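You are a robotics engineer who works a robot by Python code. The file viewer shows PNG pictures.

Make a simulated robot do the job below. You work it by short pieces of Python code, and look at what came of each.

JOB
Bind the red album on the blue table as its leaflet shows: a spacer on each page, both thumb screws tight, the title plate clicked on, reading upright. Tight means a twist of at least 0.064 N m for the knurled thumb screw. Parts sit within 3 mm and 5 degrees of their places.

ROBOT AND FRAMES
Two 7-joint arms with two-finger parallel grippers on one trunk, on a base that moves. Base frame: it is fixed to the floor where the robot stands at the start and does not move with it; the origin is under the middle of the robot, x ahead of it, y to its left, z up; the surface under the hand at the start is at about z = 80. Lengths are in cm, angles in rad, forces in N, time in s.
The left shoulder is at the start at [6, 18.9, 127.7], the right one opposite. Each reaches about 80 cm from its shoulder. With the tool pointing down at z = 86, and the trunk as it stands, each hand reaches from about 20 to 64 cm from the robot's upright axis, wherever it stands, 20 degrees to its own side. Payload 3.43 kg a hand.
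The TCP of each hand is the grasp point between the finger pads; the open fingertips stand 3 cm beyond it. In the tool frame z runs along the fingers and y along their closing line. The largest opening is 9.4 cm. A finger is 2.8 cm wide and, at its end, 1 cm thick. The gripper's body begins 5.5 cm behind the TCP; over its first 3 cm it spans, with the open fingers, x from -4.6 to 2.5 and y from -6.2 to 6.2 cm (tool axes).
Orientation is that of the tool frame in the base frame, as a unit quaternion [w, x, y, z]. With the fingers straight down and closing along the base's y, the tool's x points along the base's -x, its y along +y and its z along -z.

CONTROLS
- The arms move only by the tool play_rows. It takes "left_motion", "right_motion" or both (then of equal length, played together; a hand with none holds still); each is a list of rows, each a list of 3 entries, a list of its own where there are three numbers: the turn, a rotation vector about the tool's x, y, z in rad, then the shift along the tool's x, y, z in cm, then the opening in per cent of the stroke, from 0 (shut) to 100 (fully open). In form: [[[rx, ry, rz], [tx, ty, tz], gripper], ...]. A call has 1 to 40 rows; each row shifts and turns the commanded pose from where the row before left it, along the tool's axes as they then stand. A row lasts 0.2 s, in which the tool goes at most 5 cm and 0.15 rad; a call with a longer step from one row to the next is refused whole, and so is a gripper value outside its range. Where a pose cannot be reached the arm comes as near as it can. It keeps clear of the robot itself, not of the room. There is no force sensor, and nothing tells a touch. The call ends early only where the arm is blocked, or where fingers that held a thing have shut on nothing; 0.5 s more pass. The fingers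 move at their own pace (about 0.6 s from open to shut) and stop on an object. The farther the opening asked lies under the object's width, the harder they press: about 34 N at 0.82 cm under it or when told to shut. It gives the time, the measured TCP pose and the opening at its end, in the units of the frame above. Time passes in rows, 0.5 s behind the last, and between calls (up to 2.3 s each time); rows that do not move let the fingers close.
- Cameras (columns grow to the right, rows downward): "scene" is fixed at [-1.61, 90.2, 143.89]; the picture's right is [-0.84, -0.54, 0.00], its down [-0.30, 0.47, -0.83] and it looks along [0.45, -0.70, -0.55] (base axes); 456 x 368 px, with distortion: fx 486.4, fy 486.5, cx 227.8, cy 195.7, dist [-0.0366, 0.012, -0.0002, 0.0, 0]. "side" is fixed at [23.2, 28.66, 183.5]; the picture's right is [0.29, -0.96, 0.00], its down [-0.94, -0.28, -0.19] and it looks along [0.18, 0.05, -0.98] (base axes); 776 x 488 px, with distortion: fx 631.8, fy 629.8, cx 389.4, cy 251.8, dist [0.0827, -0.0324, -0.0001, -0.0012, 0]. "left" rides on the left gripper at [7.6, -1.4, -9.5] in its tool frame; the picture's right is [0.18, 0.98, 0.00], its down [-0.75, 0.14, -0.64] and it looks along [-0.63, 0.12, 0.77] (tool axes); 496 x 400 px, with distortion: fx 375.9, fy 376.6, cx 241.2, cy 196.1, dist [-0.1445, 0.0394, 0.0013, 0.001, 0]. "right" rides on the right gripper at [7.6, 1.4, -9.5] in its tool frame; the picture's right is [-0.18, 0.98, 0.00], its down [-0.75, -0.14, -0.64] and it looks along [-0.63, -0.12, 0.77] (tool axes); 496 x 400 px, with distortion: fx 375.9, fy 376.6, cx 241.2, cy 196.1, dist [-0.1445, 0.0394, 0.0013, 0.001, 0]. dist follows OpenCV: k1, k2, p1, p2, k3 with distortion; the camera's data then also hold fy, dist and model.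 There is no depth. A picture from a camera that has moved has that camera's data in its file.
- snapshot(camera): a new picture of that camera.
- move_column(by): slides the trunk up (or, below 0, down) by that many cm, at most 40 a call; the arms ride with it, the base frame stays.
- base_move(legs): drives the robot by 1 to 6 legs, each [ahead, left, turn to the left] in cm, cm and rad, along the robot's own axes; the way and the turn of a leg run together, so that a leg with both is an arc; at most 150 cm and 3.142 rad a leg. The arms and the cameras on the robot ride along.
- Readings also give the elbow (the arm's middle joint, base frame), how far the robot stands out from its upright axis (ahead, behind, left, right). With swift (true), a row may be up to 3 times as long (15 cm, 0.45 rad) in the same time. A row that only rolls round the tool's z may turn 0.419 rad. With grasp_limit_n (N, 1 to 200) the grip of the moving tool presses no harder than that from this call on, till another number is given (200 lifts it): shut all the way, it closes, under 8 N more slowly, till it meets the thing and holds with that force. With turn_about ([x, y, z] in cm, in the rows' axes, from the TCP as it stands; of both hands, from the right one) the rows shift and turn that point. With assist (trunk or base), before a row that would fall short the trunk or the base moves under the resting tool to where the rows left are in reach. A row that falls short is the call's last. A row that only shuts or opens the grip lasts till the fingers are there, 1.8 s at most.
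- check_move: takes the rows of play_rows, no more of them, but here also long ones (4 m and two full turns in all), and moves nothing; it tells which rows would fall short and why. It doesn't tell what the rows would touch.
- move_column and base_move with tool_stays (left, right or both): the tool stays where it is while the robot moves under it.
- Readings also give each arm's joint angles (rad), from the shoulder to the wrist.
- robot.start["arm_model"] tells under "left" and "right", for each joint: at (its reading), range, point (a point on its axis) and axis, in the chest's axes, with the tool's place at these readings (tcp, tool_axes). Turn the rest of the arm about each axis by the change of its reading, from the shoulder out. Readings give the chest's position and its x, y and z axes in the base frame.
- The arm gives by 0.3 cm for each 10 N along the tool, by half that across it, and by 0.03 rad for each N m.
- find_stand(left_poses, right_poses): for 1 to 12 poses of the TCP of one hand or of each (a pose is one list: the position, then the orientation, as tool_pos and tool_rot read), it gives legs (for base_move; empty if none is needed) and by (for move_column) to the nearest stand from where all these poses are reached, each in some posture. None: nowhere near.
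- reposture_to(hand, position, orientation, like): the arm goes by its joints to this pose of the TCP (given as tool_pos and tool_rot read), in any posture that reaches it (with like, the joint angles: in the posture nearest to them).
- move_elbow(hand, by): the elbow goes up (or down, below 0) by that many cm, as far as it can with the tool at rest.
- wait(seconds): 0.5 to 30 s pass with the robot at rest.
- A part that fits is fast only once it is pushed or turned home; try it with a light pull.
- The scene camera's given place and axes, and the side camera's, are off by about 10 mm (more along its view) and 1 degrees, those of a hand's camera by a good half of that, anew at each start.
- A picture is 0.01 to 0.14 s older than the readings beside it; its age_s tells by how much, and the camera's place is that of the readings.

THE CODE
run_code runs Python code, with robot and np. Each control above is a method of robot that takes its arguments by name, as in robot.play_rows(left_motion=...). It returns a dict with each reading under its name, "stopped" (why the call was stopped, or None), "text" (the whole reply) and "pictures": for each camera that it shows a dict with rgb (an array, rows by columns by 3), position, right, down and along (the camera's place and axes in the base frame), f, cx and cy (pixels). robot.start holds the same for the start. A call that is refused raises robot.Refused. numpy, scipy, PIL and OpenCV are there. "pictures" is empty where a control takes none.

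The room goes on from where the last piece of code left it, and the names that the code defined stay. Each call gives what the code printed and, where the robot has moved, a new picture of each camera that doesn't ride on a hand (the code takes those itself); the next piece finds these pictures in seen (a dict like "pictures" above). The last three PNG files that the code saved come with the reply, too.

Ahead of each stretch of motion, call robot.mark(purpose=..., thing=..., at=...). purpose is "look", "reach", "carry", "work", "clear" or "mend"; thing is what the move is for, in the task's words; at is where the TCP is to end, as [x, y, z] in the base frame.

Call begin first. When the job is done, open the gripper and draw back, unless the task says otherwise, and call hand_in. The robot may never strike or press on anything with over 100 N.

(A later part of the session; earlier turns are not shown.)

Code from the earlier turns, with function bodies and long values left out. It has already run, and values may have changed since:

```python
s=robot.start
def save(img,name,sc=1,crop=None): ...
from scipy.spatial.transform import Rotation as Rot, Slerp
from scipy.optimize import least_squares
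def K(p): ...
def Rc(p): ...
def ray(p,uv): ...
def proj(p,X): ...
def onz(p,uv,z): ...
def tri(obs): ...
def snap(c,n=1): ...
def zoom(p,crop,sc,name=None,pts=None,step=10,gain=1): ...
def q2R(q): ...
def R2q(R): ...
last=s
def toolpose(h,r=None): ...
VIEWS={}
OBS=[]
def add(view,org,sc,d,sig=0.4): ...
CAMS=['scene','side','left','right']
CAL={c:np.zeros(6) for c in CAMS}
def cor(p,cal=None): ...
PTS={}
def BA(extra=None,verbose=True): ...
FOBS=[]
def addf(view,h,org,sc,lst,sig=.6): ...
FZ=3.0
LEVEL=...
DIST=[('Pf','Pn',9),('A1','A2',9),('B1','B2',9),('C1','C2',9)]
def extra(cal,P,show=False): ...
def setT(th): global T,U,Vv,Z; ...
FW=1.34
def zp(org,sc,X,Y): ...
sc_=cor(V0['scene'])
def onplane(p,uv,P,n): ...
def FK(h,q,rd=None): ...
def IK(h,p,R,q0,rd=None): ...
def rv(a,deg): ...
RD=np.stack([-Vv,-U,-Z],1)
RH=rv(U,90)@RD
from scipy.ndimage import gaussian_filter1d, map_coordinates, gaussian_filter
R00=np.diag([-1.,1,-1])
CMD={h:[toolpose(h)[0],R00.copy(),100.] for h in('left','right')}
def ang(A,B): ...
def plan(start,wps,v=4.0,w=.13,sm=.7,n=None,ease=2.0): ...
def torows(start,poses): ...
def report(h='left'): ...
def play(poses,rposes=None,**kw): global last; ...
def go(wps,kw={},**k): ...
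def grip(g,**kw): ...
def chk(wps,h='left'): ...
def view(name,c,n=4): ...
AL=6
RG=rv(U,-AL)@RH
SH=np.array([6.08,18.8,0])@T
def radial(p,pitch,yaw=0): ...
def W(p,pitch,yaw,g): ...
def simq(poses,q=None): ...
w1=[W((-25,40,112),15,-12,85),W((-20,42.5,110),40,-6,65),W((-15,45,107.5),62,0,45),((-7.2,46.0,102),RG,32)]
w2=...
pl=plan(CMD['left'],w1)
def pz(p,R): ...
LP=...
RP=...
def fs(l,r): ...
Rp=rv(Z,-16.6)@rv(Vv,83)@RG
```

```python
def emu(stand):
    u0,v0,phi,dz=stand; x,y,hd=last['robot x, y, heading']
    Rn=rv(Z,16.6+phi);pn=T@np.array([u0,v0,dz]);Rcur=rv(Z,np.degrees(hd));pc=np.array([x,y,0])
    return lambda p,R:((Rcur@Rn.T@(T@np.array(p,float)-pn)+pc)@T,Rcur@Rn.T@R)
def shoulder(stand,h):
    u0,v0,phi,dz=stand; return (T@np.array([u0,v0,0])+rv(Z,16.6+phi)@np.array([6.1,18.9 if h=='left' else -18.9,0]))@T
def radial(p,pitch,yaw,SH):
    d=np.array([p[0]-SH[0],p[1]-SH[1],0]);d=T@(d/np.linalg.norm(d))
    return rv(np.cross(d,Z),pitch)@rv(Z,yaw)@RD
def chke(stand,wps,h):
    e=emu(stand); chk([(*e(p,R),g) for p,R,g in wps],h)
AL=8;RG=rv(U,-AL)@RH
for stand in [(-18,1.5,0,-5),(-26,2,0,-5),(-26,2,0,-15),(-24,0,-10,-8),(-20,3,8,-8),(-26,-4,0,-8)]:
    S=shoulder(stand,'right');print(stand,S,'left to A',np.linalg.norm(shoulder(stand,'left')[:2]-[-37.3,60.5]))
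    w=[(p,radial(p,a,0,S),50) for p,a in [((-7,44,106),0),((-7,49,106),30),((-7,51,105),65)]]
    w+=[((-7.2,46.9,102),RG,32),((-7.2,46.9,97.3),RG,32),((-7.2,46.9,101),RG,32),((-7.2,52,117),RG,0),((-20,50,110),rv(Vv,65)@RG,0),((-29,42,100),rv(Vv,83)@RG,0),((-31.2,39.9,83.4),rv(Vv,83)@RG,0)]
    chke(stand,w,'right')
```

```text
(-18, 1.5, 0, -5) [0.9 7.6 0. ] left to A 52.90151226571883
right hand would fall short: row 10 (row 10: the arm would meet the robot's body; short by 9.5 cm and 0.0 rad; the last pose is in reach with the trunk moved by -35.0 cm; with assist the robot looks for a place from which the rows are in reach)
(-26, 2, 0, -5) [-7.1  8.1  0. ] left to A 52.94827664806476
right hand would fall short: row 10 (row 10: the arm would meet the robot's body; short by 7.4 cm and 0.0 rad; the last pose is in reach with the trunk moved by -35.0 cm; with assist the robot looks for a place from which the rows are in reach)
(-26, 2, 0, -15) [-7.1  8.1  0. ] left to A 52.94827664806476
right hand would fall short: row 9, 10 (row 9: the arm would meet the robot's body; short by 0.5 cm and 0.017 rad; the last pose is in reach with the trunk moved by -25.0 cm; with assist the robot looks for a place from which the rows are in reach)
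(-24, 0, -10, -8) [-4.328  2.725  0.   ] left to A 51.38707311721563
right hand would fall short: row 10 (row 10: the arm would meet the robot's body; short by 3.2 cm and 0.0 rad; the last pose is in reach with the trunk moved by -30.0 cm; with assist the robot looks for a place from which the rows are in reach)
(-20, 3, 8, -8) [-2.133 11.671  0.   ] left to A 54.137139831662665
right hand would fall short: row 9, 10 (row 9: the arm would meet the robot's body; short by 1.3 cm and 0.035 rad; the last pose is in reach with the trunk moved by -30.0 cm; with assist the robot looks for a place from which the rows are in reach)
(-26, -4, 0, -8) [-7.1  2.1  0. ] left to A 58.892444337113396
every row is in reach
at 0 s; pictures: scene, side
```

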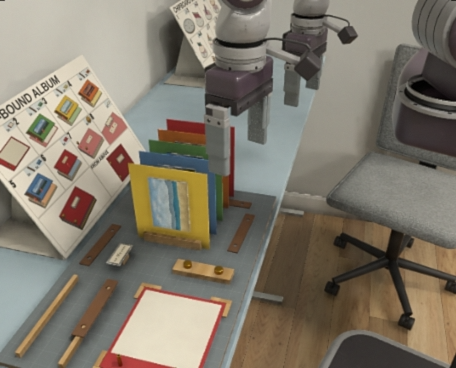

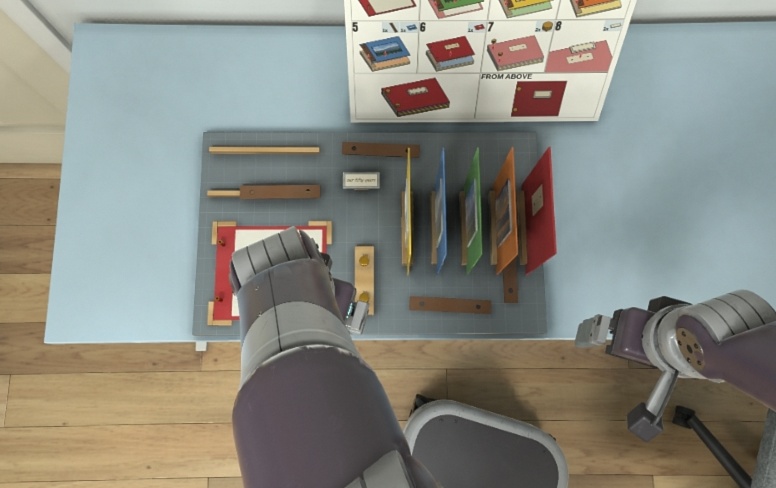

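```python
AL=10;RG=rv(U,-AL)@RH
def rtest(stand):
    S=shoulder(stand,'right');Ls=shoulder(stand,'left');print(stand,S,Ls,'left to A,B,C,D,T',[round(np.linalg.norm(Ls[:2]-x),1) for x in([-37.3,60.5],[-21,68.2],[-9.9,42],[-.15,44],[-24,62.4])])
    w=[(p,radial(p,a,0,S),50) for p,a in [((-7,40,106),0),((-7,46,106),30),((-7,49,105),65)]]
    w+=[((-7.2,46.9,102),RG,32),((-7.2,46.9,97.3),RG,32),((-7.2,46.9,101),RG,32),((-7.2,48,117),RG,0),((-20,46,110),rv(Vv,65)@RG,0),((-29,42,100),rv(Vv,83)@RG,0),((-31.2,39.9,83.4),rv(Vv,83)@RG,0),((-26,39,83.4),rv(Vv,83)@RG,0)]
    chke(stand,w,'right')
for stand in [(-32,-3,-16.6,-8),(-28,-3.5,-16.6,-8),(-27,-6,-30,-8),(-27,-4,-30,-8),(-28,-4.5,-23,-8),(-28,-4.5,-23,-14)]: rtest(stand)
```

```text
(-32, -3, -16.6, -8) [-12.145  -2.554   0.   ] [-48.37    8.245   0.   ] left to A,B,C,D,T [np.float64(53.4), np.float64(65.9), np.float64(51.2), np.float64(60.0), np.float64(59.4)]
every row is in reach
(-28, -3.5, -16.6, -8) [-8.145 -3.054  0.   ] [-44.37    7.745   0.   ] left to A,B,C,D,T [np.float64(53.2), np.float64(64.8), np.float64(48.6), np.float64(57.2), np.float64(58.3)]
every row is in reach
(-27, -6, -30, -8) [ -7.582 -10.167   0.   ] [-40.318   8.733   0.   ] left to A,B,C,D,T [np.float64(51.9), np.float64(62.5), np.float64(45.1), np.float64(53.5), np.float64(56.1)]
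right hand would fall short: row 10, 11 (row 10: the arm would meet the robot's body; short by 3.3 cm and 0.0 rad; the last pose is in reach with the trunk moved by -5.0 cm; with assist the robot looks for a place from which the rows are in reach)
(-27, -4, -30, -8) [-7.582 -8.167  0.   ] [-40.318  10.733   0.   ] left to A,B,C,D,T [np.float64(49.9), np.float64(60.6), np.float64(43.6), np.float64(52.2), np.float64(54.2)]
right hand would fall short: row 10, 11 (row 10: the arm would meet the robot's body; short by 3.2 cm and 0.0 rad; the last pose is in reach with the trunk moved by -5.0 cm; with assist the robot looks for a place from which the rows are in reach)
(-28, -4.5, -23, -8) [-8.219 -6.27   0.   ] [-43.014   8.5     0.   ] left to A,B,C,D,T [np.float64(52.3), np.float64(63.6), np.float64(47.1), np.float64(55.7), np.float64(57.2)]
right hand would fall short: row 10 (row 10: the arm would meet the robot's body; short by 1.1 cm and 0.0 rad; the last pose is in reach with the trunk moved by -5.0 cm; with assist the robot looks for a place from which the rows are in reach)
(-28, -4.5, -23, -14) [-8.219 -6.27   0.   ] [-43.014   8.5     0.   ] left to A,B,C,D,T [np.float64(52.3), np.float64(63.6), np.float64(47.1), np.float64(55.7), np.float64(57.2)]
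right hand would fall short: row 1 (row 1: joint 6 at its end (1 is at the shoulder); short by 2.0 cm and 0.035 rad; another posture of the arm reaches the last pose; with assist the robot looks for a place from which the rows are in reach)
at 0 s; pictures: scene, side
```

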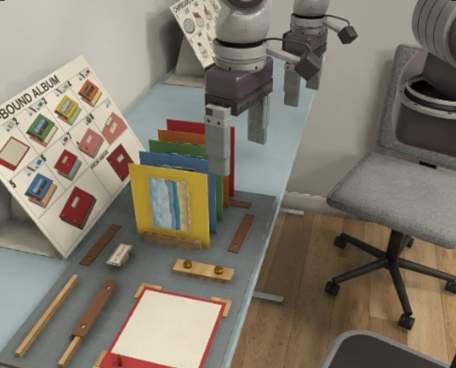

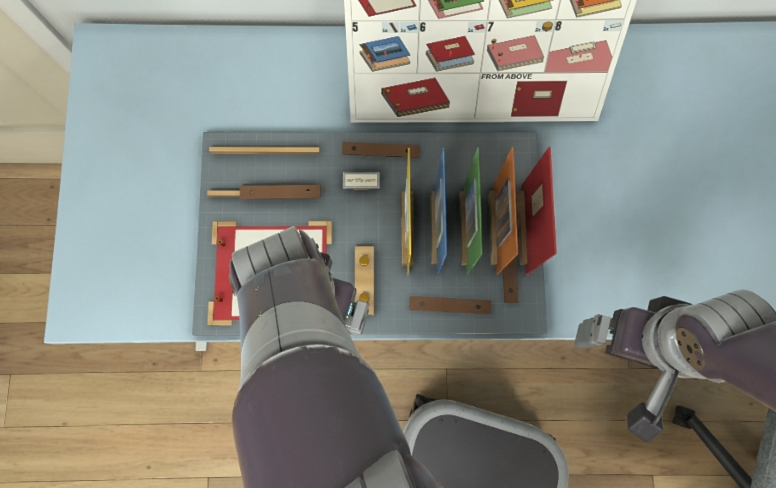

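```python
for stand in [(-28,-3.5,-16.6,0),(-28,-3.5,-16.6,-4),(-28,-2.5,-16.6,-4),(-30,-3.5,-16.6,0)]: rtest(stand)
stand=(-28,-3.5,-16.6,-4)
print('left')
chke(stand,[((-53,46,90),RD,30),((-46.2,47.4,84.4),RD,30),((-46.2,47.4,90),RD,30),((-37.3,60,90),rv(Z,-90)@RD,30),((-37.3,60.5,84.6),rv(Z,-90)@RD,30),((-53,46,90),RD,30),((-25,35,95),RD,30),((-.15,37,92),rv(U,25)@RD,30),((-.15,43.8,84.3),rv(U,25)@RD,30),((-.15,37,92),rv(U,25)@RD,30),((-9.9,42,84),rv(Z,-90)@RD,30)],'left')
chke((-13,6,-16.6,0),[((-30,60,104),rv(Z,-60)@RD,50),((-22,68.2,92),rv(Z,-92.6)@RD,40),((-22,68.2,84),rv(Z,-92.6)@RD,40)],'left')
```

```text
(-28, -3.5, -16.6, 0) [-8.145 -3.054  0.   ] [-44.37    7.745   0.   ] left to A,B,C,D,T [np.float64(53.2), np.float64(64.8), np.float64(48.6), np.float64(57.2), np.float64(58.3)]
right hand would fall short: row 10, 11 (row 10: the arm would meet the robot's body; short by 5.1 cm and 0.0 rad; the last pose is in reach with the trunk moved by -10.0 cm; with assist the robot looks for a place from which the rows are in reach)
(-28, -3.5, -16.6, -4) [-8.145 -3.054  0.   ] [-44.37    7.745   0.   ] left to A,B,C,D,T [np.float64(53.2), np.float64(64.8), np.float64(48.6), np.float64(57.2), np.float64(58.3)]
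right hand would fall short: row 10, 11 (row 10: the arm would meet the robot's body; short by 2.0 cm and 0.0 rad; the last pose is in reach with the trunk moved by -5.0 cm; with assist the robot looks for a place from which the rows are in reach)
(-28, -2.5, -16.6, -4) [-8.145 -2.054  0.   ] [-44.37    8.745   0.   ] left to A,B,C,D,T [np.float64(52.2), np.float64(63.9), np.float64(47.9), np.float64(56.6), np.float64(57.4)]
right hand would fall short: row 10, 11 (row 10: the arm would meet the robot's body; short by 3.2 cm and 0.0 rad; the last pose is in reach with the trunk moved by -5.0 cm; with assist the robot looks for a place from which the rows are in reach)
(-30, -3.5, -16.6, 0) [-10.145  -3.054   0.   ] [-46.37    7.745   0.   ] left to A,B,C,D,T [np.float64(53.5), np.float64(65.6), np.float64(50.0), np.float64(58.7), np.float64(59.1)]
right hand would fall short: row 10, 11 (row 10: the arm would meet the robot's body; short by 4.0 cm and 0.0 rad; the last pose is in reach with the trunk moved by -5.0 cm; with assist the robot looks for a place from which the rows are in reach)
left
left hand would fall short: row 7, 8, 9, 10, 11 (row 7: the arm would meet the other arm; short by 3.4 cm and 0.0 rad; the last pose is in reach with the trunk moved by -25.0 cm; with assist the robot looks for a place from which the rows are in reach)
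every row is in reach
at 0 s; pictures: scene, side
```

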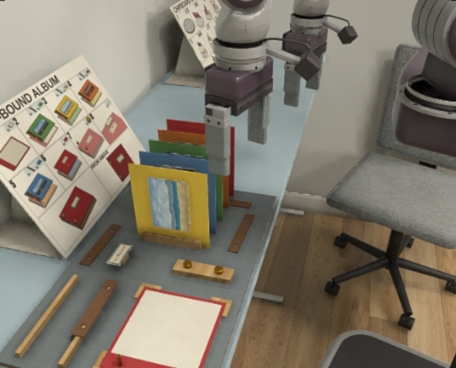

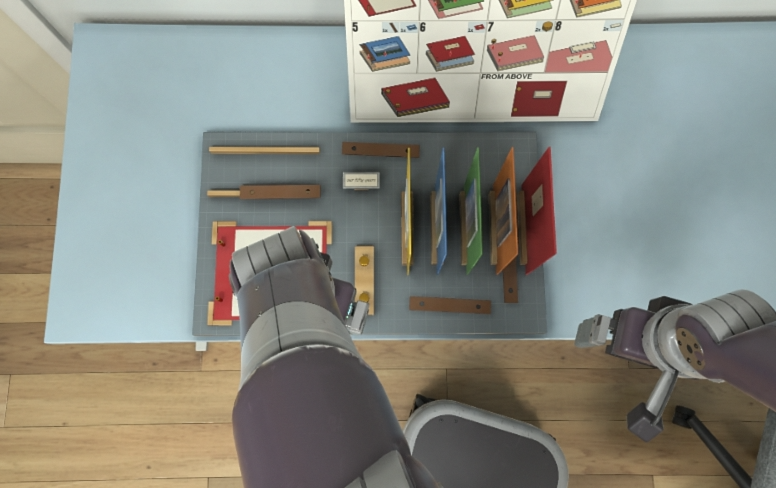

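```python
def mark(purpose,thing,at): robot.mark(purpose=purpose,thing=thing,at=[float(x) for x in T@np.array(at,float)])
def drive(u0,v0,**kw):
    global last
    x,y,hd=last['robot x, y, heading'];d=rv(Z,-np.degrees(hd))@(T@np.array([u0,v0,0])-[x,y,0])
    last=robot.base_move(legs=[[float(d[0]),float(d[1]),0]],**kw);print(last['text'])
def sync(h):
    p,R=toolpose(h);CMD[h]=[p,R,CMD[h][2]]
mark('reach','spacer',(-22,68.2,84))
drive(-18,7.5)
sync('left');sync('right');report('left');report('right')
for c in CAMS: view(c+'1',c)
def show(name,fn,crop=None,sc=3,extra=None,gain=1,lm=True):
    p=cor(VIEWS[name]);X=[PTS[n] for n in PTS] if lm else []
    if extra is not None: X+=list(extra)
    X=[x for x in X if (x-p['position'])@p['along']>.65*np.linalg.norm(x-p['position'])]
    h,w=p['rgb'].shape[:2]
    return zoom(p,crop or (0,0,w,h),sc,fn,proj(p,np.array(X)) if X else None,step=10 if sc>=4 else 20,gain=gain)
show('left1','a.png',(0,0,496,280));show('right1','b.png',(0,0,496,280),gain=1.3)
```

```text
time_s: 2.1
left_tool_pos: [30.66, 57.35, 112.97]
left_tool_rot: [-0.001, -0.001, 1.0, -0.002]
left_grip_width: 9.38
left_joint angles: [0.714, -0.021, 0.654, 1.923, 0.002, 0.586, -0.716]
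left_elbow: [16.91, 45.49, 154.43]
right_tool_pos: [36.99, 20.85, 107.7]
right_tool_rot: [-0.002, 0.0, 1.0, -0.002]
right_grip_width: 9.39
right_joint angles: [-0.623, 0.442, 0.335, 1.902, -0.002, 0.463, 0.623]
right_elbow: [24.5, 11.95, 151.07]
trunk travel left (down, up): [-84.9, 14.1]
robot x, y, heading: [2.24, 18.76, 0.0]
stands out: [40.5, 23.5, 44.8, 27.7]
chest position: [2.26, 19.12, 127.67]
chest axes: [[1.0, 0.0017, -0.0012], [-0.0017, 1.0, -0.0024], [0.0012, 0.0024, 1.0]]
left t 2.1 uvz [-46.201  45.766 112.97 ] err [0. 0. 0.] rot err deg [0. 0. 0.] grip 9.38 
   q [0.714, -0.021, 0.654, 1.923, 0.002, 0.586, -0.716] chest [2.26, 19.12, 127.67] stopped None
right t 2.1 uvz [ -9.413  41.405 107.7  ] err [0. 0. 0.] rot err deg [0. 0. 0.] grip 9.39 
   q [-0.623, 0.442, 0.335, 1.902, -0.002, 0.463, 0.623] chest [2.26, 19.12, 127.67] stopped None
at 2 s; pictures: scene, side, a.png, b.png
```

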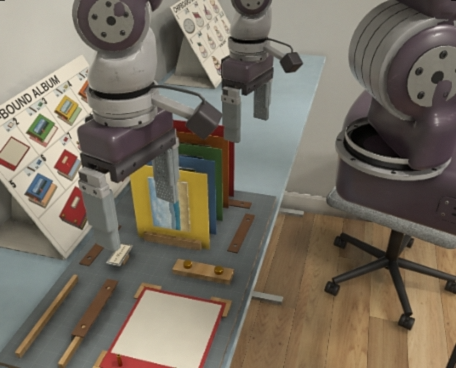

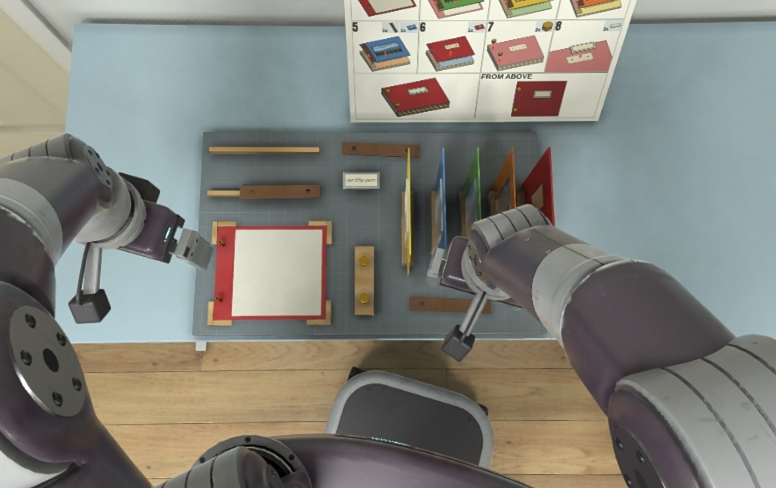

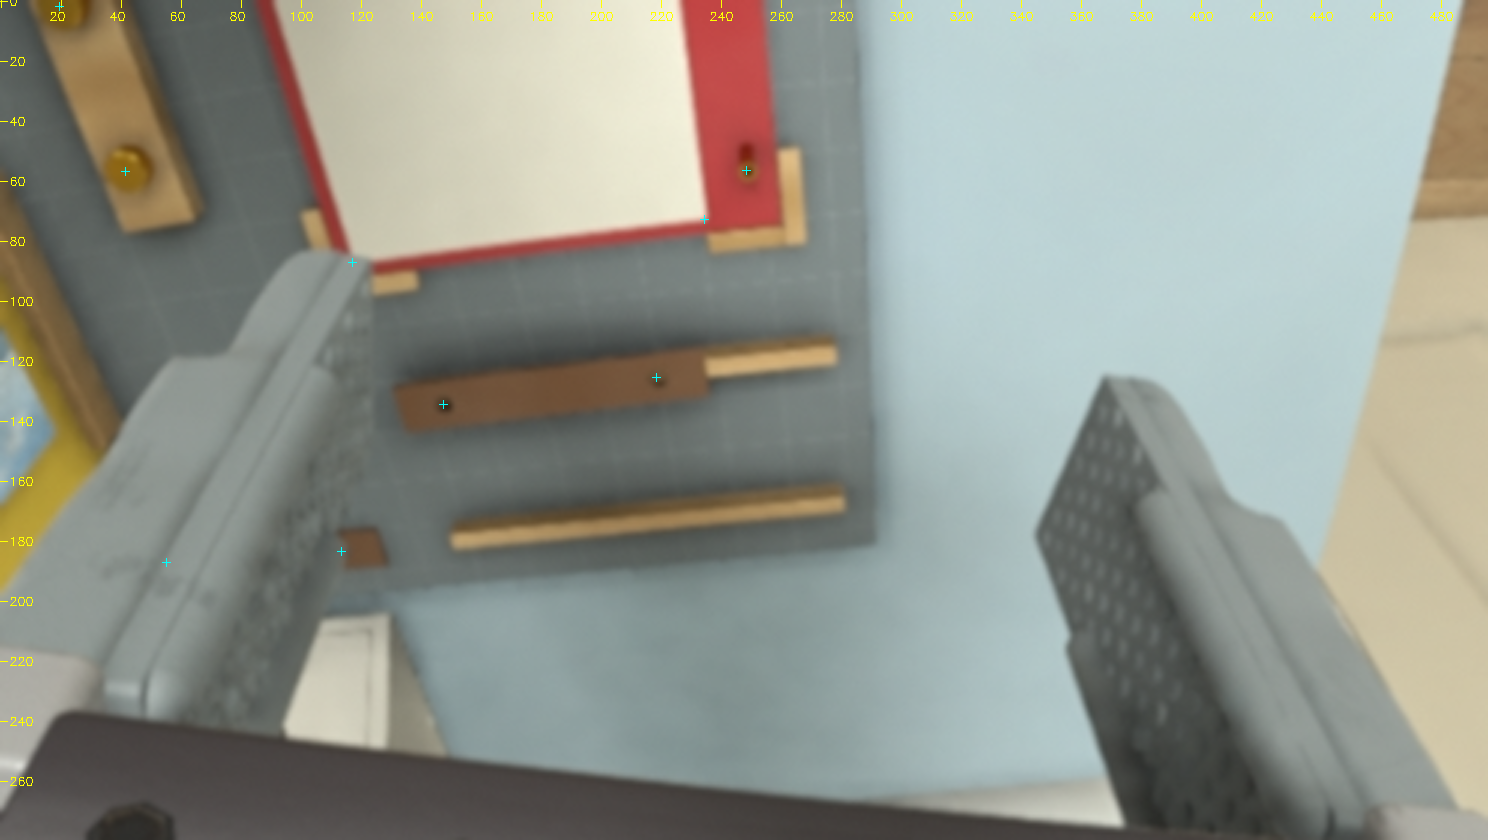

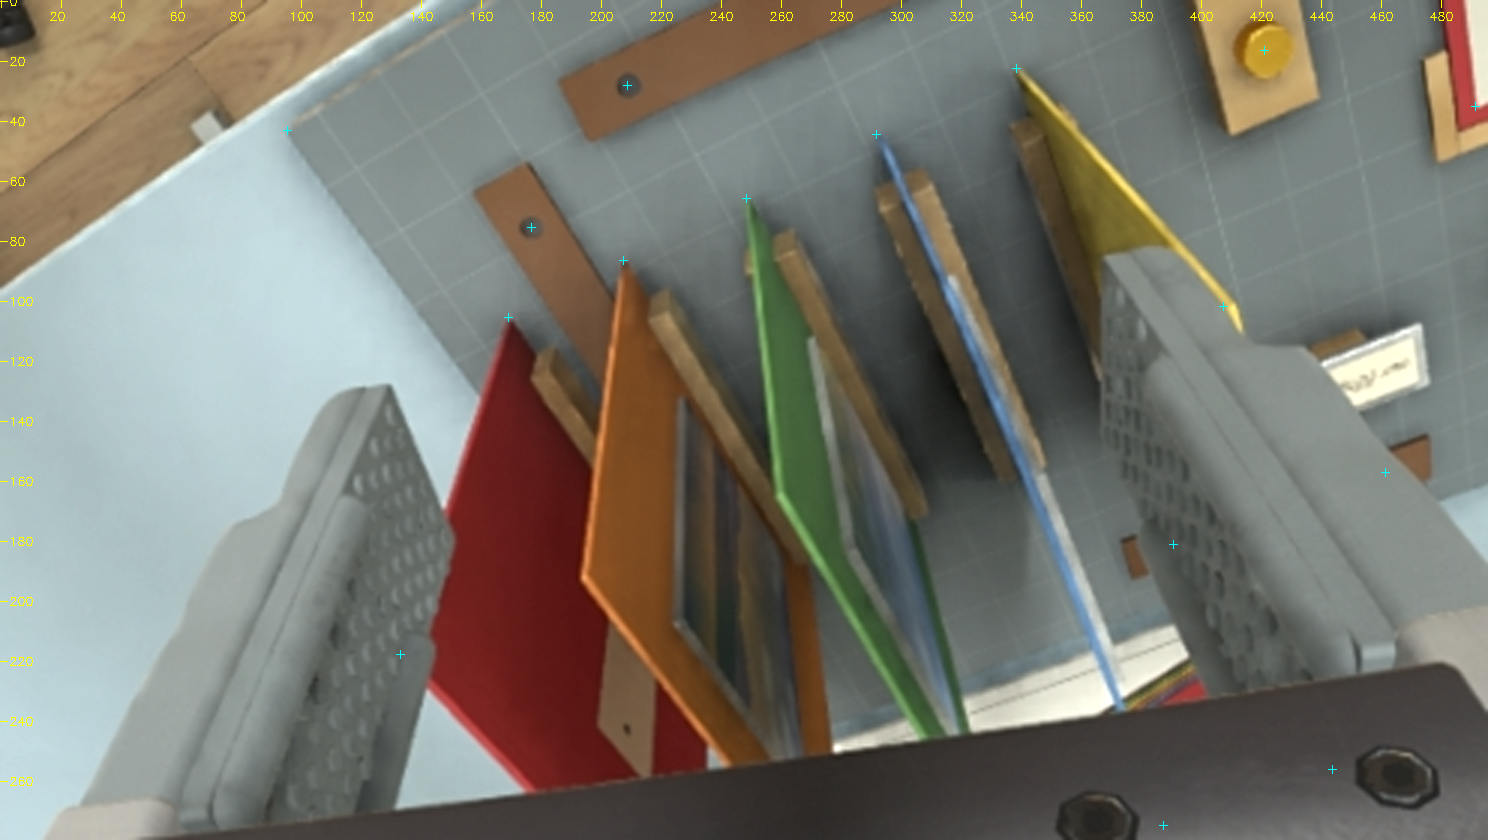

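```python
add('left1',(0,0),3,dict(Pf=(748,172),Wfl=(707,218),S1=(127,172),A1=(658,381),A2=(445,405)),.7)
add('right1',(0,0),3,dict(C2=(628,85),D1=(531,227),S1=(1266,51),Wfr=(1477,108),Gtn=(779,497),Otn=(584,577),Ytn=(1234,308),Gbn=(748,200),Bbn=(879,135),Obn=(625,262),Rbn=(510,319)),.6)
add('side0',(330,120),6,dict(Gtn=(910,803),Otn=(1125,803),Btn=(696,805)))
sol=BA(extra)
def spacer(a,b):
    A=PTS[a]@T;B=PTS[b]@T;return (A+B)/2,np.degrees(np.arctan2(B[1]-A[1],B[0]-A[0]))
cB,yB=spacer('B1','B2');print(cB,yB)
RB=rv(Z,-90+yB)@RD
mark('reach','spacer',(cB[0],cB[1],84))
go([((-31,63,102),rv(Z,-70)@RD,55),((cB[0],cB[1],88),RB,45)])
view('left2','left');view('scene2','scene');view('side2','side')
show('left2','a.png',(0,0,496,280),gain=1.2)
```

```text
cost 24.726223112163282 257
scene [0.135 0.241 0.136] [-0.573  0.499  0.364]
side [-0.234  0.382  1.601] [0.379 0.886 0.181]
left [-0.316  0.052 -0.13 ] [-0.523  0.219  0.632]
right [-0.422  0.379 -0.665] [ 0.039 -0.135  0.432]
[-20.915  68.35   81.193] -2.6430360371375126
left t 6.0 uvz [-21.005  68.151  88.09 ] err [-0.09  -0.199  0.09 ] rot err deg [-0.106  0.347  0.102] grip 4.33 
   q [0.031, 1.293, 0.365, 0.78, -0.009, 0.703, -1.353] chest [2.46, 18.92, 127.66] stopped None
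at 6 s; pictures: scene, side, a.png
```

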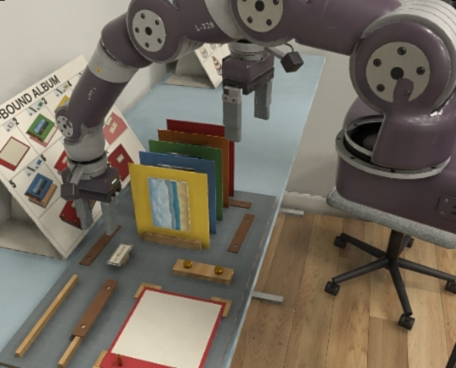

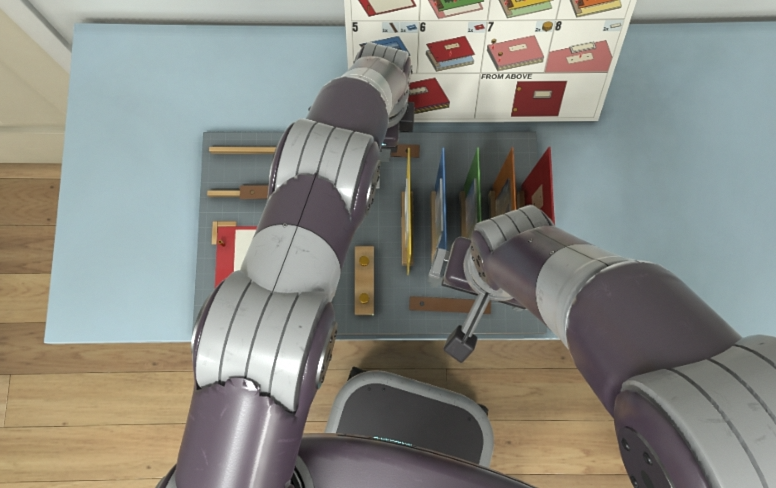

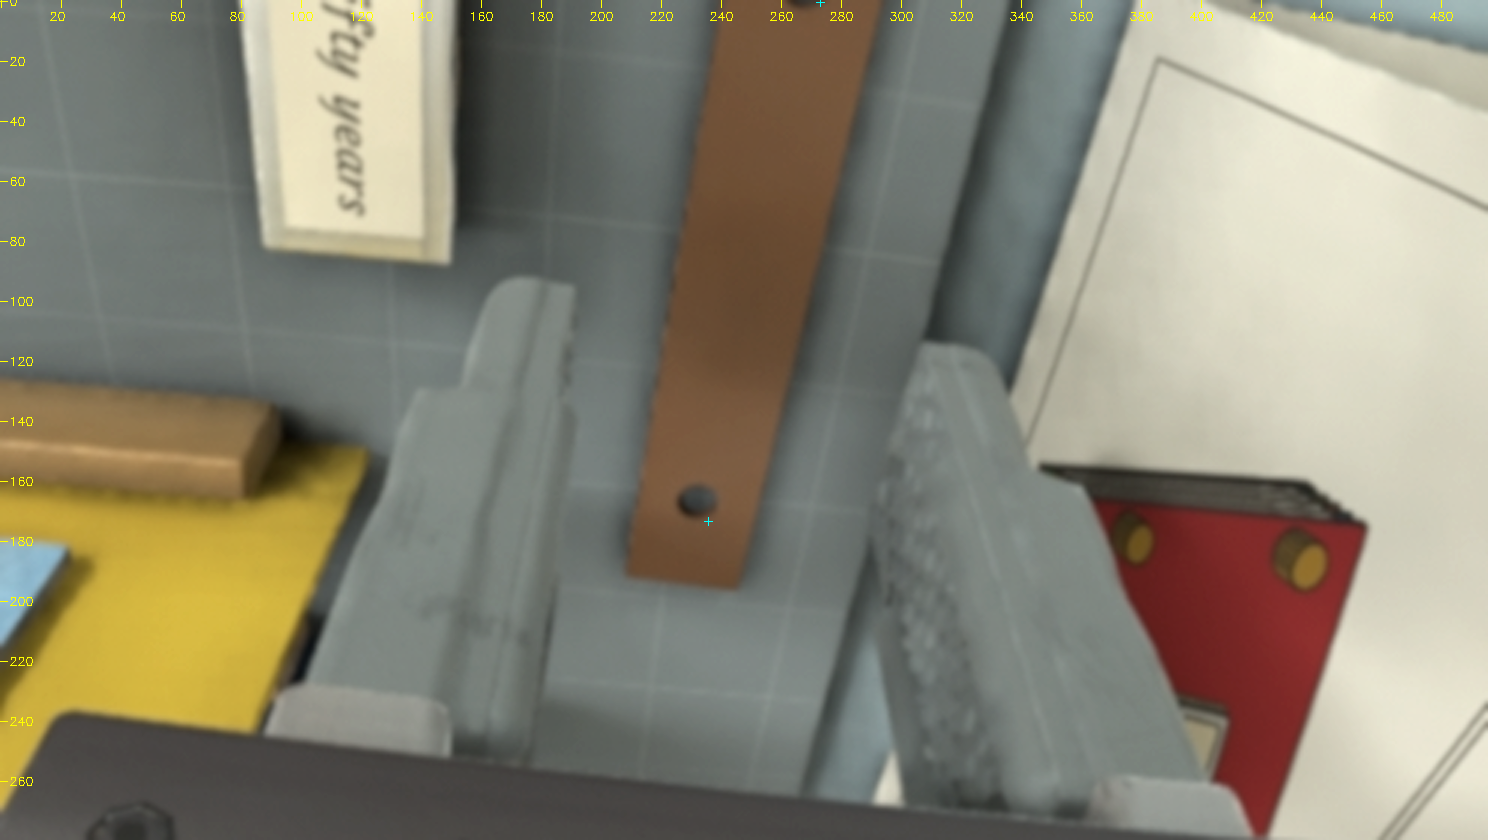

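```python
for nm,a,b,c in [('fl',(1035,364),(530,368),(403,956)),('fr',(1295,364),(604,266),(194,979)),('nr',(1295,481),(666,275),(173,898)),('nl',(1035,481),(599,381),(392,877))]:
    add('side0',(195,120),7,{'T'+nm:a});add('scene0',(0,190),5,{'T'+nm:b},.6);add('left0',(170,0),5,{'T'+nm:c},.6)
add('right1',(0,0),3,dict(Tnl=(1421,324),Tfl=(1428,383)),.7)
add('left2',(0,0),3,dict(B2=(697,501),Tnr=(264,247),Tfr=(451,263)),.6)
addf('left2','left',(0,0),3,[(1,-1,576,286),(1,1,920,342)])
sol=BA(extra)
for n in ['B1','B2','Pf','Pn','Tfr','Tnr','Tfl','Tnl','Wfl']: print(n,PTS[n]@T)
def tips(h,rd=None):
    rd=rd or last;t,R=toolpose(h,rd);return [t+R@np.array([sx*FW,sy*rd[h+'_grip_width']/2,FZ]) for sy in(-1,1) for sx in(1,-1)]
show('scene2','a.png',(50,170,150,280),10,tips('left'),1.5)
show('scene1','b.png',(70,80,290,260),6,tips('left',VIEWS['scene1']['rd'])+tips('right',VIEWS['scene1']['rd']),1.3,lm=False)
p=cor(VIEWS['left2']);print([onz(p,zp((0,0),3,*q),PTS['B2'][2])@T for q in[(626,576),(738,589),(717,0),(882,0)]])
```

```text
cost 93.29075535838861 295
scene [ 0.087  0.044 -0.13 ] [-0.765  0.542  0.166]
side [ 0.225 -0.064  1.55 ] [0.062 0.516 0.133]
left [-0.306  0.233 -0.153] [-0.139  0.452  0.678]
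right [-0.498  0.484 -0.63 ] [0.455 0.141 0.445]
B1 [-25.691  68.425  81.111]
B2 [-16.693  67.998  81.106]
Pf [-46.556  51.868  83.402]
Pn [-46.551  42.851  83.4  ]
Tfr [-21.375  63.814  82.309]
Tnr [-21.33   61.018  82.253]
Tfl [-27.363  63.903  82.145]
Tnl [-27.337  61.047  82.244]
Wfl [-44.786  54.377  81.139]
[array([-14.831,  66.855,  81.106]), array([-14.769,  69.025,  81.106]), array([-25.222,  67.243,  81.106]), array([-25.54 ,  69.513,  81.106])]
at 6 s; pictures: a.png, b.png
```

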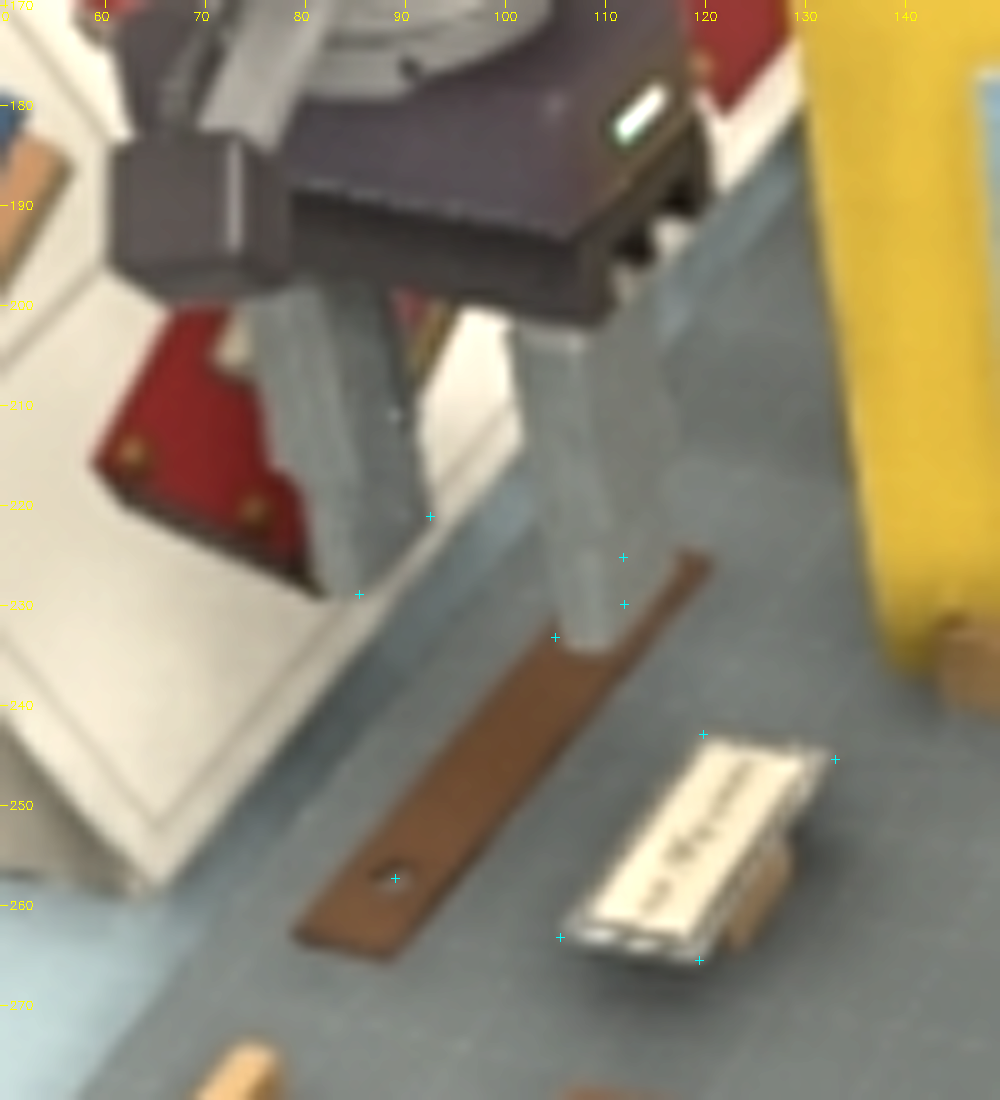

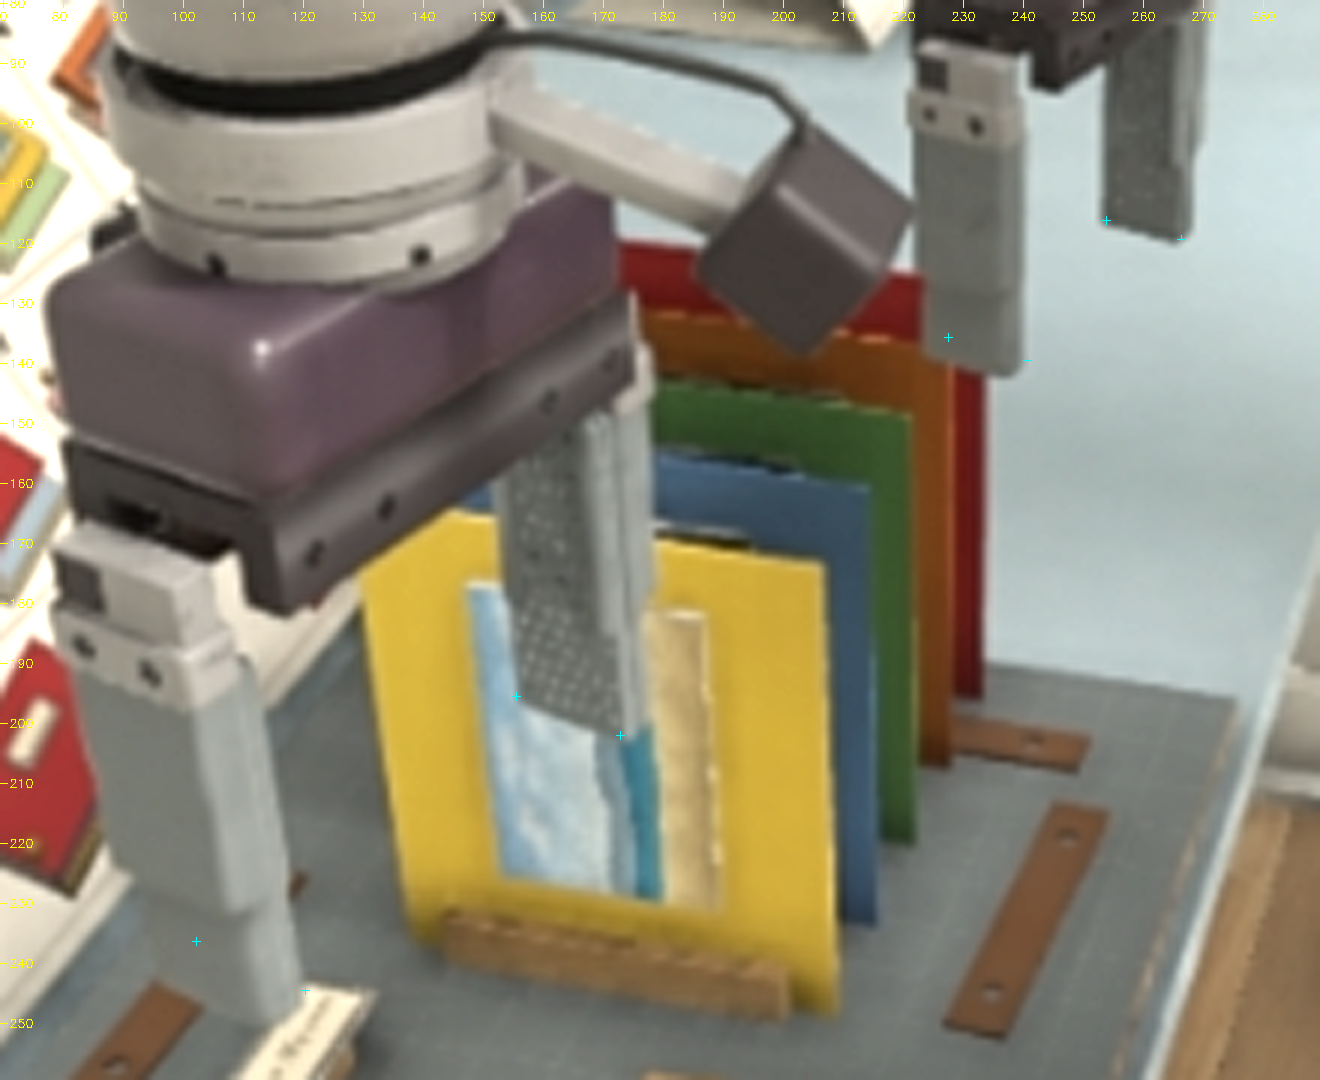

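```python
addf('scene1','left',(70,80),6,[(1,-1,621,737),(-1,-1,517,700)],.4)
addf('scene1','right',(70,80),6,[(1,-1,1179,241),(-1,-1,1103,223)],.4)
addf('scene2','left',(50,170),10,[(1,1,361,599),(-1,1,433,521)],.5)
add('scene1',(70,80),6,dict(Gtn=(912,415),Btn=(871,486),Ytn=(824,564)),.4)
DP={}
def key(h,rd): return (h,tuple(rd[h+'_tool_pos']))
def truepose(h,rd=None,dp=None):
    rd=rd or last;t,R=toolpose(h,rd);d=(dp if dp is not None else DP).get(key(h,rd))
    if d is None: return t,R
    return t+d[:3],Rot.from_rotvec(d[3:]).as_matrix()@R
def cor(p,cal=None,dp=None):
    d=(cal or CAL)[p['cam']]; R0=p.get('R0')
    if R0 is None: R0=p['R0']=Rc(p)
    R1=R0@Rot.from_rotvec(d[3:]).as_matrix(); pos=np.array(p['position'])+R0@d[:3]
    if p['cam'] in('left','right'):
        e=(dp if dp is not None else DP).get(key(p['cam'],p['rd']))
        if e is not None:
            t=np.array(p['rd'][p['cam']+'_tool_pos']);E=Rot.from_rotvec(e[3:]).as_matrix();pos=t+e[:3]+E@(pos-t);R1=E@R1
    q=dict(p); q['position']=pos; q['right'],q['down'],q['along']=R1.T; return q
def Rc(p):
    M=np.stack([p['right'],p['down'],p['along']],1); return 1.5*M-.5*M@M.T@M
SP,SR=.07,.002
def BA(verbose=True):
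    cnt={}
    for o in OBS: cnt[o[1]]=cnt.get(o[1],0)+1
    names=sorted(n for n in cnt if cnt[n]>1)
    for n in names:
        if n not in PTS: PTS[n]=tri([(cor(VIEWS[o[0]]),o[2]) for o in OBS if o[1]==n])[0]
    by={}
    for o in OBS:
        if o[1] in names: by.setdefault(o[0],[]).append(o)
    ks=sorted({key(VIEWS[v]['cam'],VIEWS[v]['rd']) for v in by if VIEWS[v]['cam'] in('left','right')})
    x0=np.concatenate([CAL[c] for c in CAMS]+[PTS[n] for n in names]+[DP.get(k,np.zeros(6)) for k in ks]);o0=24+3*len(names)
    def un(x): return {c:x[6*i:6*i+6] for i,c in enumerate(CAMS)},{n:x[24+3*i:27+3*i] for i,n in enumerate(names)},{k:x[o0+6*i:o0+6*i+6] for i,k in enumerate(ks)}
    def f(x,show=False):
        cal,P,dp=un(x); r=[];C={}
        for v in set(by)|{o[0] for o in FOBS}: C[v]=cor(VIEWS[v],cal,dp)
        for v,os_ in by.items():
            e=proj(C[v],np.array([P[o[1]] for o in os_]))-np.array([o[2] for o in os_])
            r.append((e/np.array([o[3] for o in os_])[:,None]).ravel())
            if show:
                for o,ee in zip(os_,e):
                    if np.linalg.norm(ee)>2.5*o[3]: print('  res',v,o[1],ee)
        for v,h,sx,sy,px,sig in FOBS:
            rd=VIEWS[v]['rd'];t,Rt=truepose(h,rd,dp)
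            e=proj(C[v],t+Rt@np.array([sx*FW,sy*rd[h+'_grip_width']/2,FZ]))[0]-px; r.append(e/sig)
            if show and np.linalg.norm(e)>2*sig: print('  fres',v,h,sx,sy,e)
        for g in LEVEL:
            z=np.array([P[n][2] for n in g]); r.append((z-z.mean())/.02)
        r.append(np.array([np.linalg.norm(P[a]-P[b])-L_ for a,b,L_ in DIST])/.02)
        for c in CAMS:
            k=1 if c in('scene','side') else .6
            r.append(cal[c]/(k*np.array([.7,.7,1.2,.012,.012,.012])))
        for k in ks: r.append(dp[k]/np.array([SP]*3+[SR]*3))
        return np.concatenate(r)
    sol=least_squares(f,x0,loss='soft_l1',f_scale=2,max_nfev=12); cal,P,dp=un(sol.x); CAL.update(cal); PTS.update(P);DP.update(dp)
    if verbose:
        print('cost',sol.cost,len(sol.fun));f(sol.x,True)
        for c in CAMS: print(c,CAL[c][:3],np.degrees(CAL[c][3:]))
        for k in ks: print(k[0],(np.array(k[1])@T).round(1),DP[k][:3]@T,np.degrees(DP[k][3:]@T))
    return sol
LEVEL.append(['Tfr','Tnr','Tfl','Tnl'])
sol=BA()
def pp(*ns):
    for n in ns: print(n,PTS[n]@T)
pp('B1','B2','Pf','Pn','Tfr','Tnr','Tfl','Tnl','Wfl','Gbn','Mnr')
t,R=truepose('left');print([(PTS[n]-t)@R for n in('B1','B2')])
```

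```text
cost 85.08078832089981 349
  fres left0 left 1 -1 [-1.549 -1.677]
  fres left0 left 1 1 [-1.666 -1.656]
  fres left0 left -1 1 [-1.589 -1.277]
  fres left2 left 1 -1 [5.54  2.741]
  fres left2 left 1 1 [5.436 2.279]
scene [0.086 0.127 0.098] [-0.667  0.533  0.287]
side [0.085 0.283 1.706] [0.283 0.615 0.144]
left [-0.248  0.172 -0.107] [-0.285  0.216  0.568]
right [-0.515  0.434 -0.667] [0.24  0.179 0.489]
left [-28.5  38.2 112.9] [-0.051 -0.001  0.045] [ 0.019  0.099 -0.003]
left [-46.2  45.8 113. ] [-0.016 -0.039 -0.005] [0.015 0.047 0.007]
left [-21.   68.2  88.1] [0.13  0.013 0.038] [ 0.    -0.048  0.018]
right [  8.1  34.  107.7] [-0.018  0.01  -0.009] [0.025 0.02  0.032]
right [ -9.4  41.4 107.7] [-0.02   0.013 -0.065] [-0.037  0.003  0.037]
B1 [-25.623  68.422  81.258]
B2 [-16.64   67.983  81.255]
Pf [-46.45   51.893  83.508]
Pn [-46.44   42.894  83.508]
Tfr [-21.273  63.832  82.395]
Tnr [-21.247  61.056  82.39 ]
Tfl [-27.307  63.84   82.388]
Tnl [-27.285  61.037  82.392]
Wfl [-44.679  54.397  81.261]
Gbn [-7.183 46.887 81.06 ]
Mnr [ 5.165 37.557 80.862]
[array([4.719, 0.063, 6.894]), array([-4.275,  0.02 ,  6.851])]
at 6 s; pictures: none, as the robot has not moved
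```

```python
MNT={}
for h in('left','right'):
    Ms=[]
    for v in(h+'0',h+'1')+(('left2',) if h=='left' else ()):
        p=VIEWS[v];t,R=toolpose(h,p['rd']);Ms.append(((p['position']-t)@R,R.T@Rc(p)));print(v,Ms[-1][0],Ms[-1][1].T.ravel().round(4).tolist())
    p=s['pictures'][h];t,R=toolpose(h,s);print('start',(p['position']-t)@R)
    MNT[h]=Ms[0]
print(VIEWS['left2']['position'],VIEWS['left2']['along'])
for i in range(3):
    r=robot.snapshot(camera='left');p=r['pictures']['left'];print(p['position'],p['along'],r['text'])
view('left2b','left');show('left2b','a.png',(0,0,496,280),gain=1.2)
```

```text
left0 [ 7.579 -1.289 -9.602] [0.1842, 0.9829, -0.0003, -0.7529, 0.1409, -0.6429, -0.6318, 0.1186, 0.766]
left1 [ 7.632 -1.423 -9.529] [0.1841, 0.9829, -0.0013, -0.754, 0.1404, -0.6416, -0.6305, 0.1191, 0.767]
left2 [ 7.6   -1.574 -9.422] [0.1815, 0.9834, -0.0035, -0.7538, 0.1368, -0.6427, -0.6315, 0.1193, 0.7661]
start [ 7.579 -1.289 -9.602]
right0 [ 7.588  1.461 -9.383] [-0.1823, 0.9832, -0.001, -0.7512, -0.14, -0.645, -0.6343, -0.1168, 0.7642]
right1 [ 7.538  1.472 -9.436] [-0.1811, 0.9835, -0.0011, -0.7518, -0.1392, -0.6445, -0.634, -0.1159, 0.7646]
start [ 7.588  1.461 -9.383]
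[55.97 46.54 97.56] [ 0.266 -0.58  -0.77 ]
[55.97 46.54 97.56] [ 0.266 -0.58  -0.77 ] taken
[55.97 46.54 97.56] [ 0.266 -0.58  -0.77 ] taken
[55.97 46.54 97.56] [ 0.266 -0.58  -0.77 ] taken
at 6 s; pictures: a.png
```

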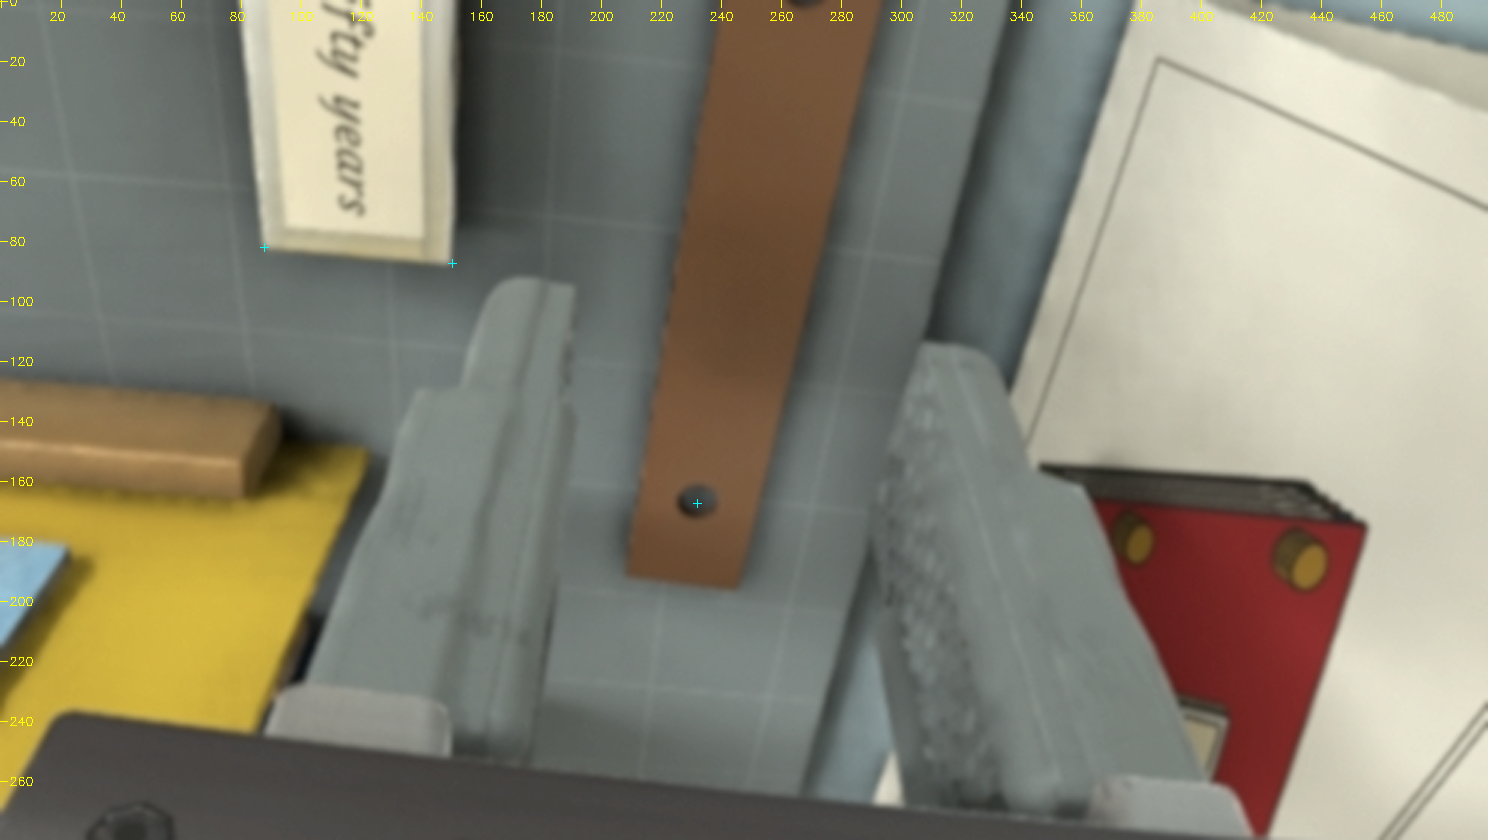

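```python
def mnt(sy):
    pos=np.array([7.6,sy*1.4,-9.5]);al=np.array([-.6325,-sy*.1177,.7655]);al/=np.linalg.norm(al);r=np.array([al[1],-al[0],0]);r/=np.linalg.norm(r);return pos,np.stack([r,np.cross(al,r),al],1)
MNT={'left':mnt(-1),'right':mnt(1)};print(MNT)
EST={}
def reg(p):
    h=p['cam'];t,R=toolpose(h,p['rd']);R2=Rc(p)@MNT[h][1].T;Rm=Rot.from_matrix([R,R2]).mean().as_matrix();t2=p['position']-Rm@MNT[h][0]
    EST[key(h,p['rd'])]=((t+t2)/2,Rm);return t2,R2
for p in VIEWS.values():
    if p['cam'] in MNT: reg(p)
def truepose(h,rd=None,dp=None):
    rd=rd or last;k=key(h,rd);t,R=EST[k] if k in EST else toolpose(h,rd);d=(dp if dp is not None else DP).get(k)
    if d is None: return t,R
    return t+d[:3],Rot.from_rotvec(d[3:]).as_matrix()@R
def cor(p,cal=None,dp=None,pose=None):
    c=p['cam'];d=(cal or CAL)[c]
    if c in MNT:
        t,R=pose or truepose(c,p['rd'],dp);R0=R@MNT[c][1];p0=t+R@MNT[c][0]
    else: R0=Rc(p);p0=np.array(p['position'])
    q=dict(p); q['position']=p0+R0@d[:3]; q['right'],q['down'],q['along']=(R0@Rot.from_rotvec(d[3:]).as_matrix()).T; return q
def intool(p): return cor(p,pose=(np.zeros(3),np.eye(3)))
def view(name,c,n=4):
    if c in MNT: snap(c,4)
    p=snap(c,n);p['rd']={k:v for k,v in last.items() if k!='pictures'};VIEWS[name]=p
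    if c in MNT:
        t2,R2=reg(p);p['cmd']=list(CMD[c]);print('  cam-derived err',c,(t2-CMD[c][0])@T,np.degrees(Rot.from_matrix(R2@CMD[c][1].T).as_rotvec()@T))
    return p
SP,SR=.06,.0015
sol=BA();pp('B1','B2','Pf','Pn','Tfr','Wfl','Gbn','Mnr')
t,R=truepose('left');rel=[(PTS[n]-t)@R for n in('B1','B2')];print(rel, (t-CMD['left'][0])@T)
```

```text
{'left': (array([ 7.6, -1.4, -9.5]), array([[ 0.183, -0.753, -0.633],
       [ 0.983,  0.14 ,  0.118],
       [ 0.   , -0.643,  0.766]])), 'right': (array([ 7.6,  1.4, -9.5]), array([[-0.183, -0.753, -0.633],
       [ 0.983, -0.14 , -0.118],
       [ 0.   , -0.643,  0.766]]))}
cost 26.63502401517526 349
scene [0.131 0.044 0.092] [-0.735  0.487  0.293]
side [0.014 0.409 1.67 ] [0.375 0.656 0.148]
left [-0.216  0.198 -0.156] [-0.292  0.316  0.6  ]
right [-0.441  0.359 -0.581] [0.117 0.208 0.478]
left [-28.5  38.2 112.9] [-0.035  0.001  0.017] [ 0.067  0.057 -0.006]
left [-46.2  45.8 113. ] [-0.004 -0.024 -0.013] [-0.062  0.006 -0.012]
left [-21.   68.2  88.1] [0.051 0.008 0.048] [-0.006 -0.016  0.003]
right [  8.1  34.  107.7] [ 0.     0.01  -0.008] [ 0.005 -0.002  0.017]
right [ -9.4  41.4 107.7] [-0.012  0.007 -0.038] [-0.007  0.011  0.023]
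B1 [-25.602  68.506  81.193]
B2 [-16.615  68.1    81.188]
Pf [-46.464  51.93   83.487]
Pn [-46.45   42.929  83.485]
Tfr [-21.27   63.914  82.338]
Wfl [-44.695  54.449  81.223]
Gbn [-7.166 46.932 80.99 ]
Mnr [ 5.186 37.596 80.789]
[array([4.611, 0.223, 6.934]), array([-4.385,  0.223,  6.88 ])] [-0.046 -0.273  0.097]
at 6 s; pictures: none, as the robot has not moved
```

```python
def resync(h,k=1.):
    t,R=truepose(h);c=CMD[h]
    CMD[h]=[c[0]+k*(t-c[0]),Rot.from_rotvec(k*Rot.from_matrix(R@c[1].T).as_rotvec()).as_matrix()@c[1],c[2]]
resync('left',.8)
cB,yB=spacer('B1','B2');RB=rv(Z,-90+yB)@RD
go([((cB[0],cB[1],84.6),RB,36)],v=2.5)
view('left3','left');view('scene3','scene')
show('left3','a.png',(120,0,380,270),5,gain=1.3);show('scene3','b.png',(60,190,150,280),10,tips('left'),1.5)
```

```text
left t 7.1 uvz [-20.967  68.349  84.76 ] err [0.141 0.045 0.16 ] rot err deg [-0.187 -0.133  0.044] grip 3.29 
   q [0.038, 1.445, 0.304, 0.668, 0.005, 0.724, -1.37] chest [2.47, 18.92, 127.66] stopped None
  cam-derived err left [0.089 0.055 0.228] [-0.263 -0.049  0.066]
at 7 s; pictures: scene, side, a.png, b.png
```

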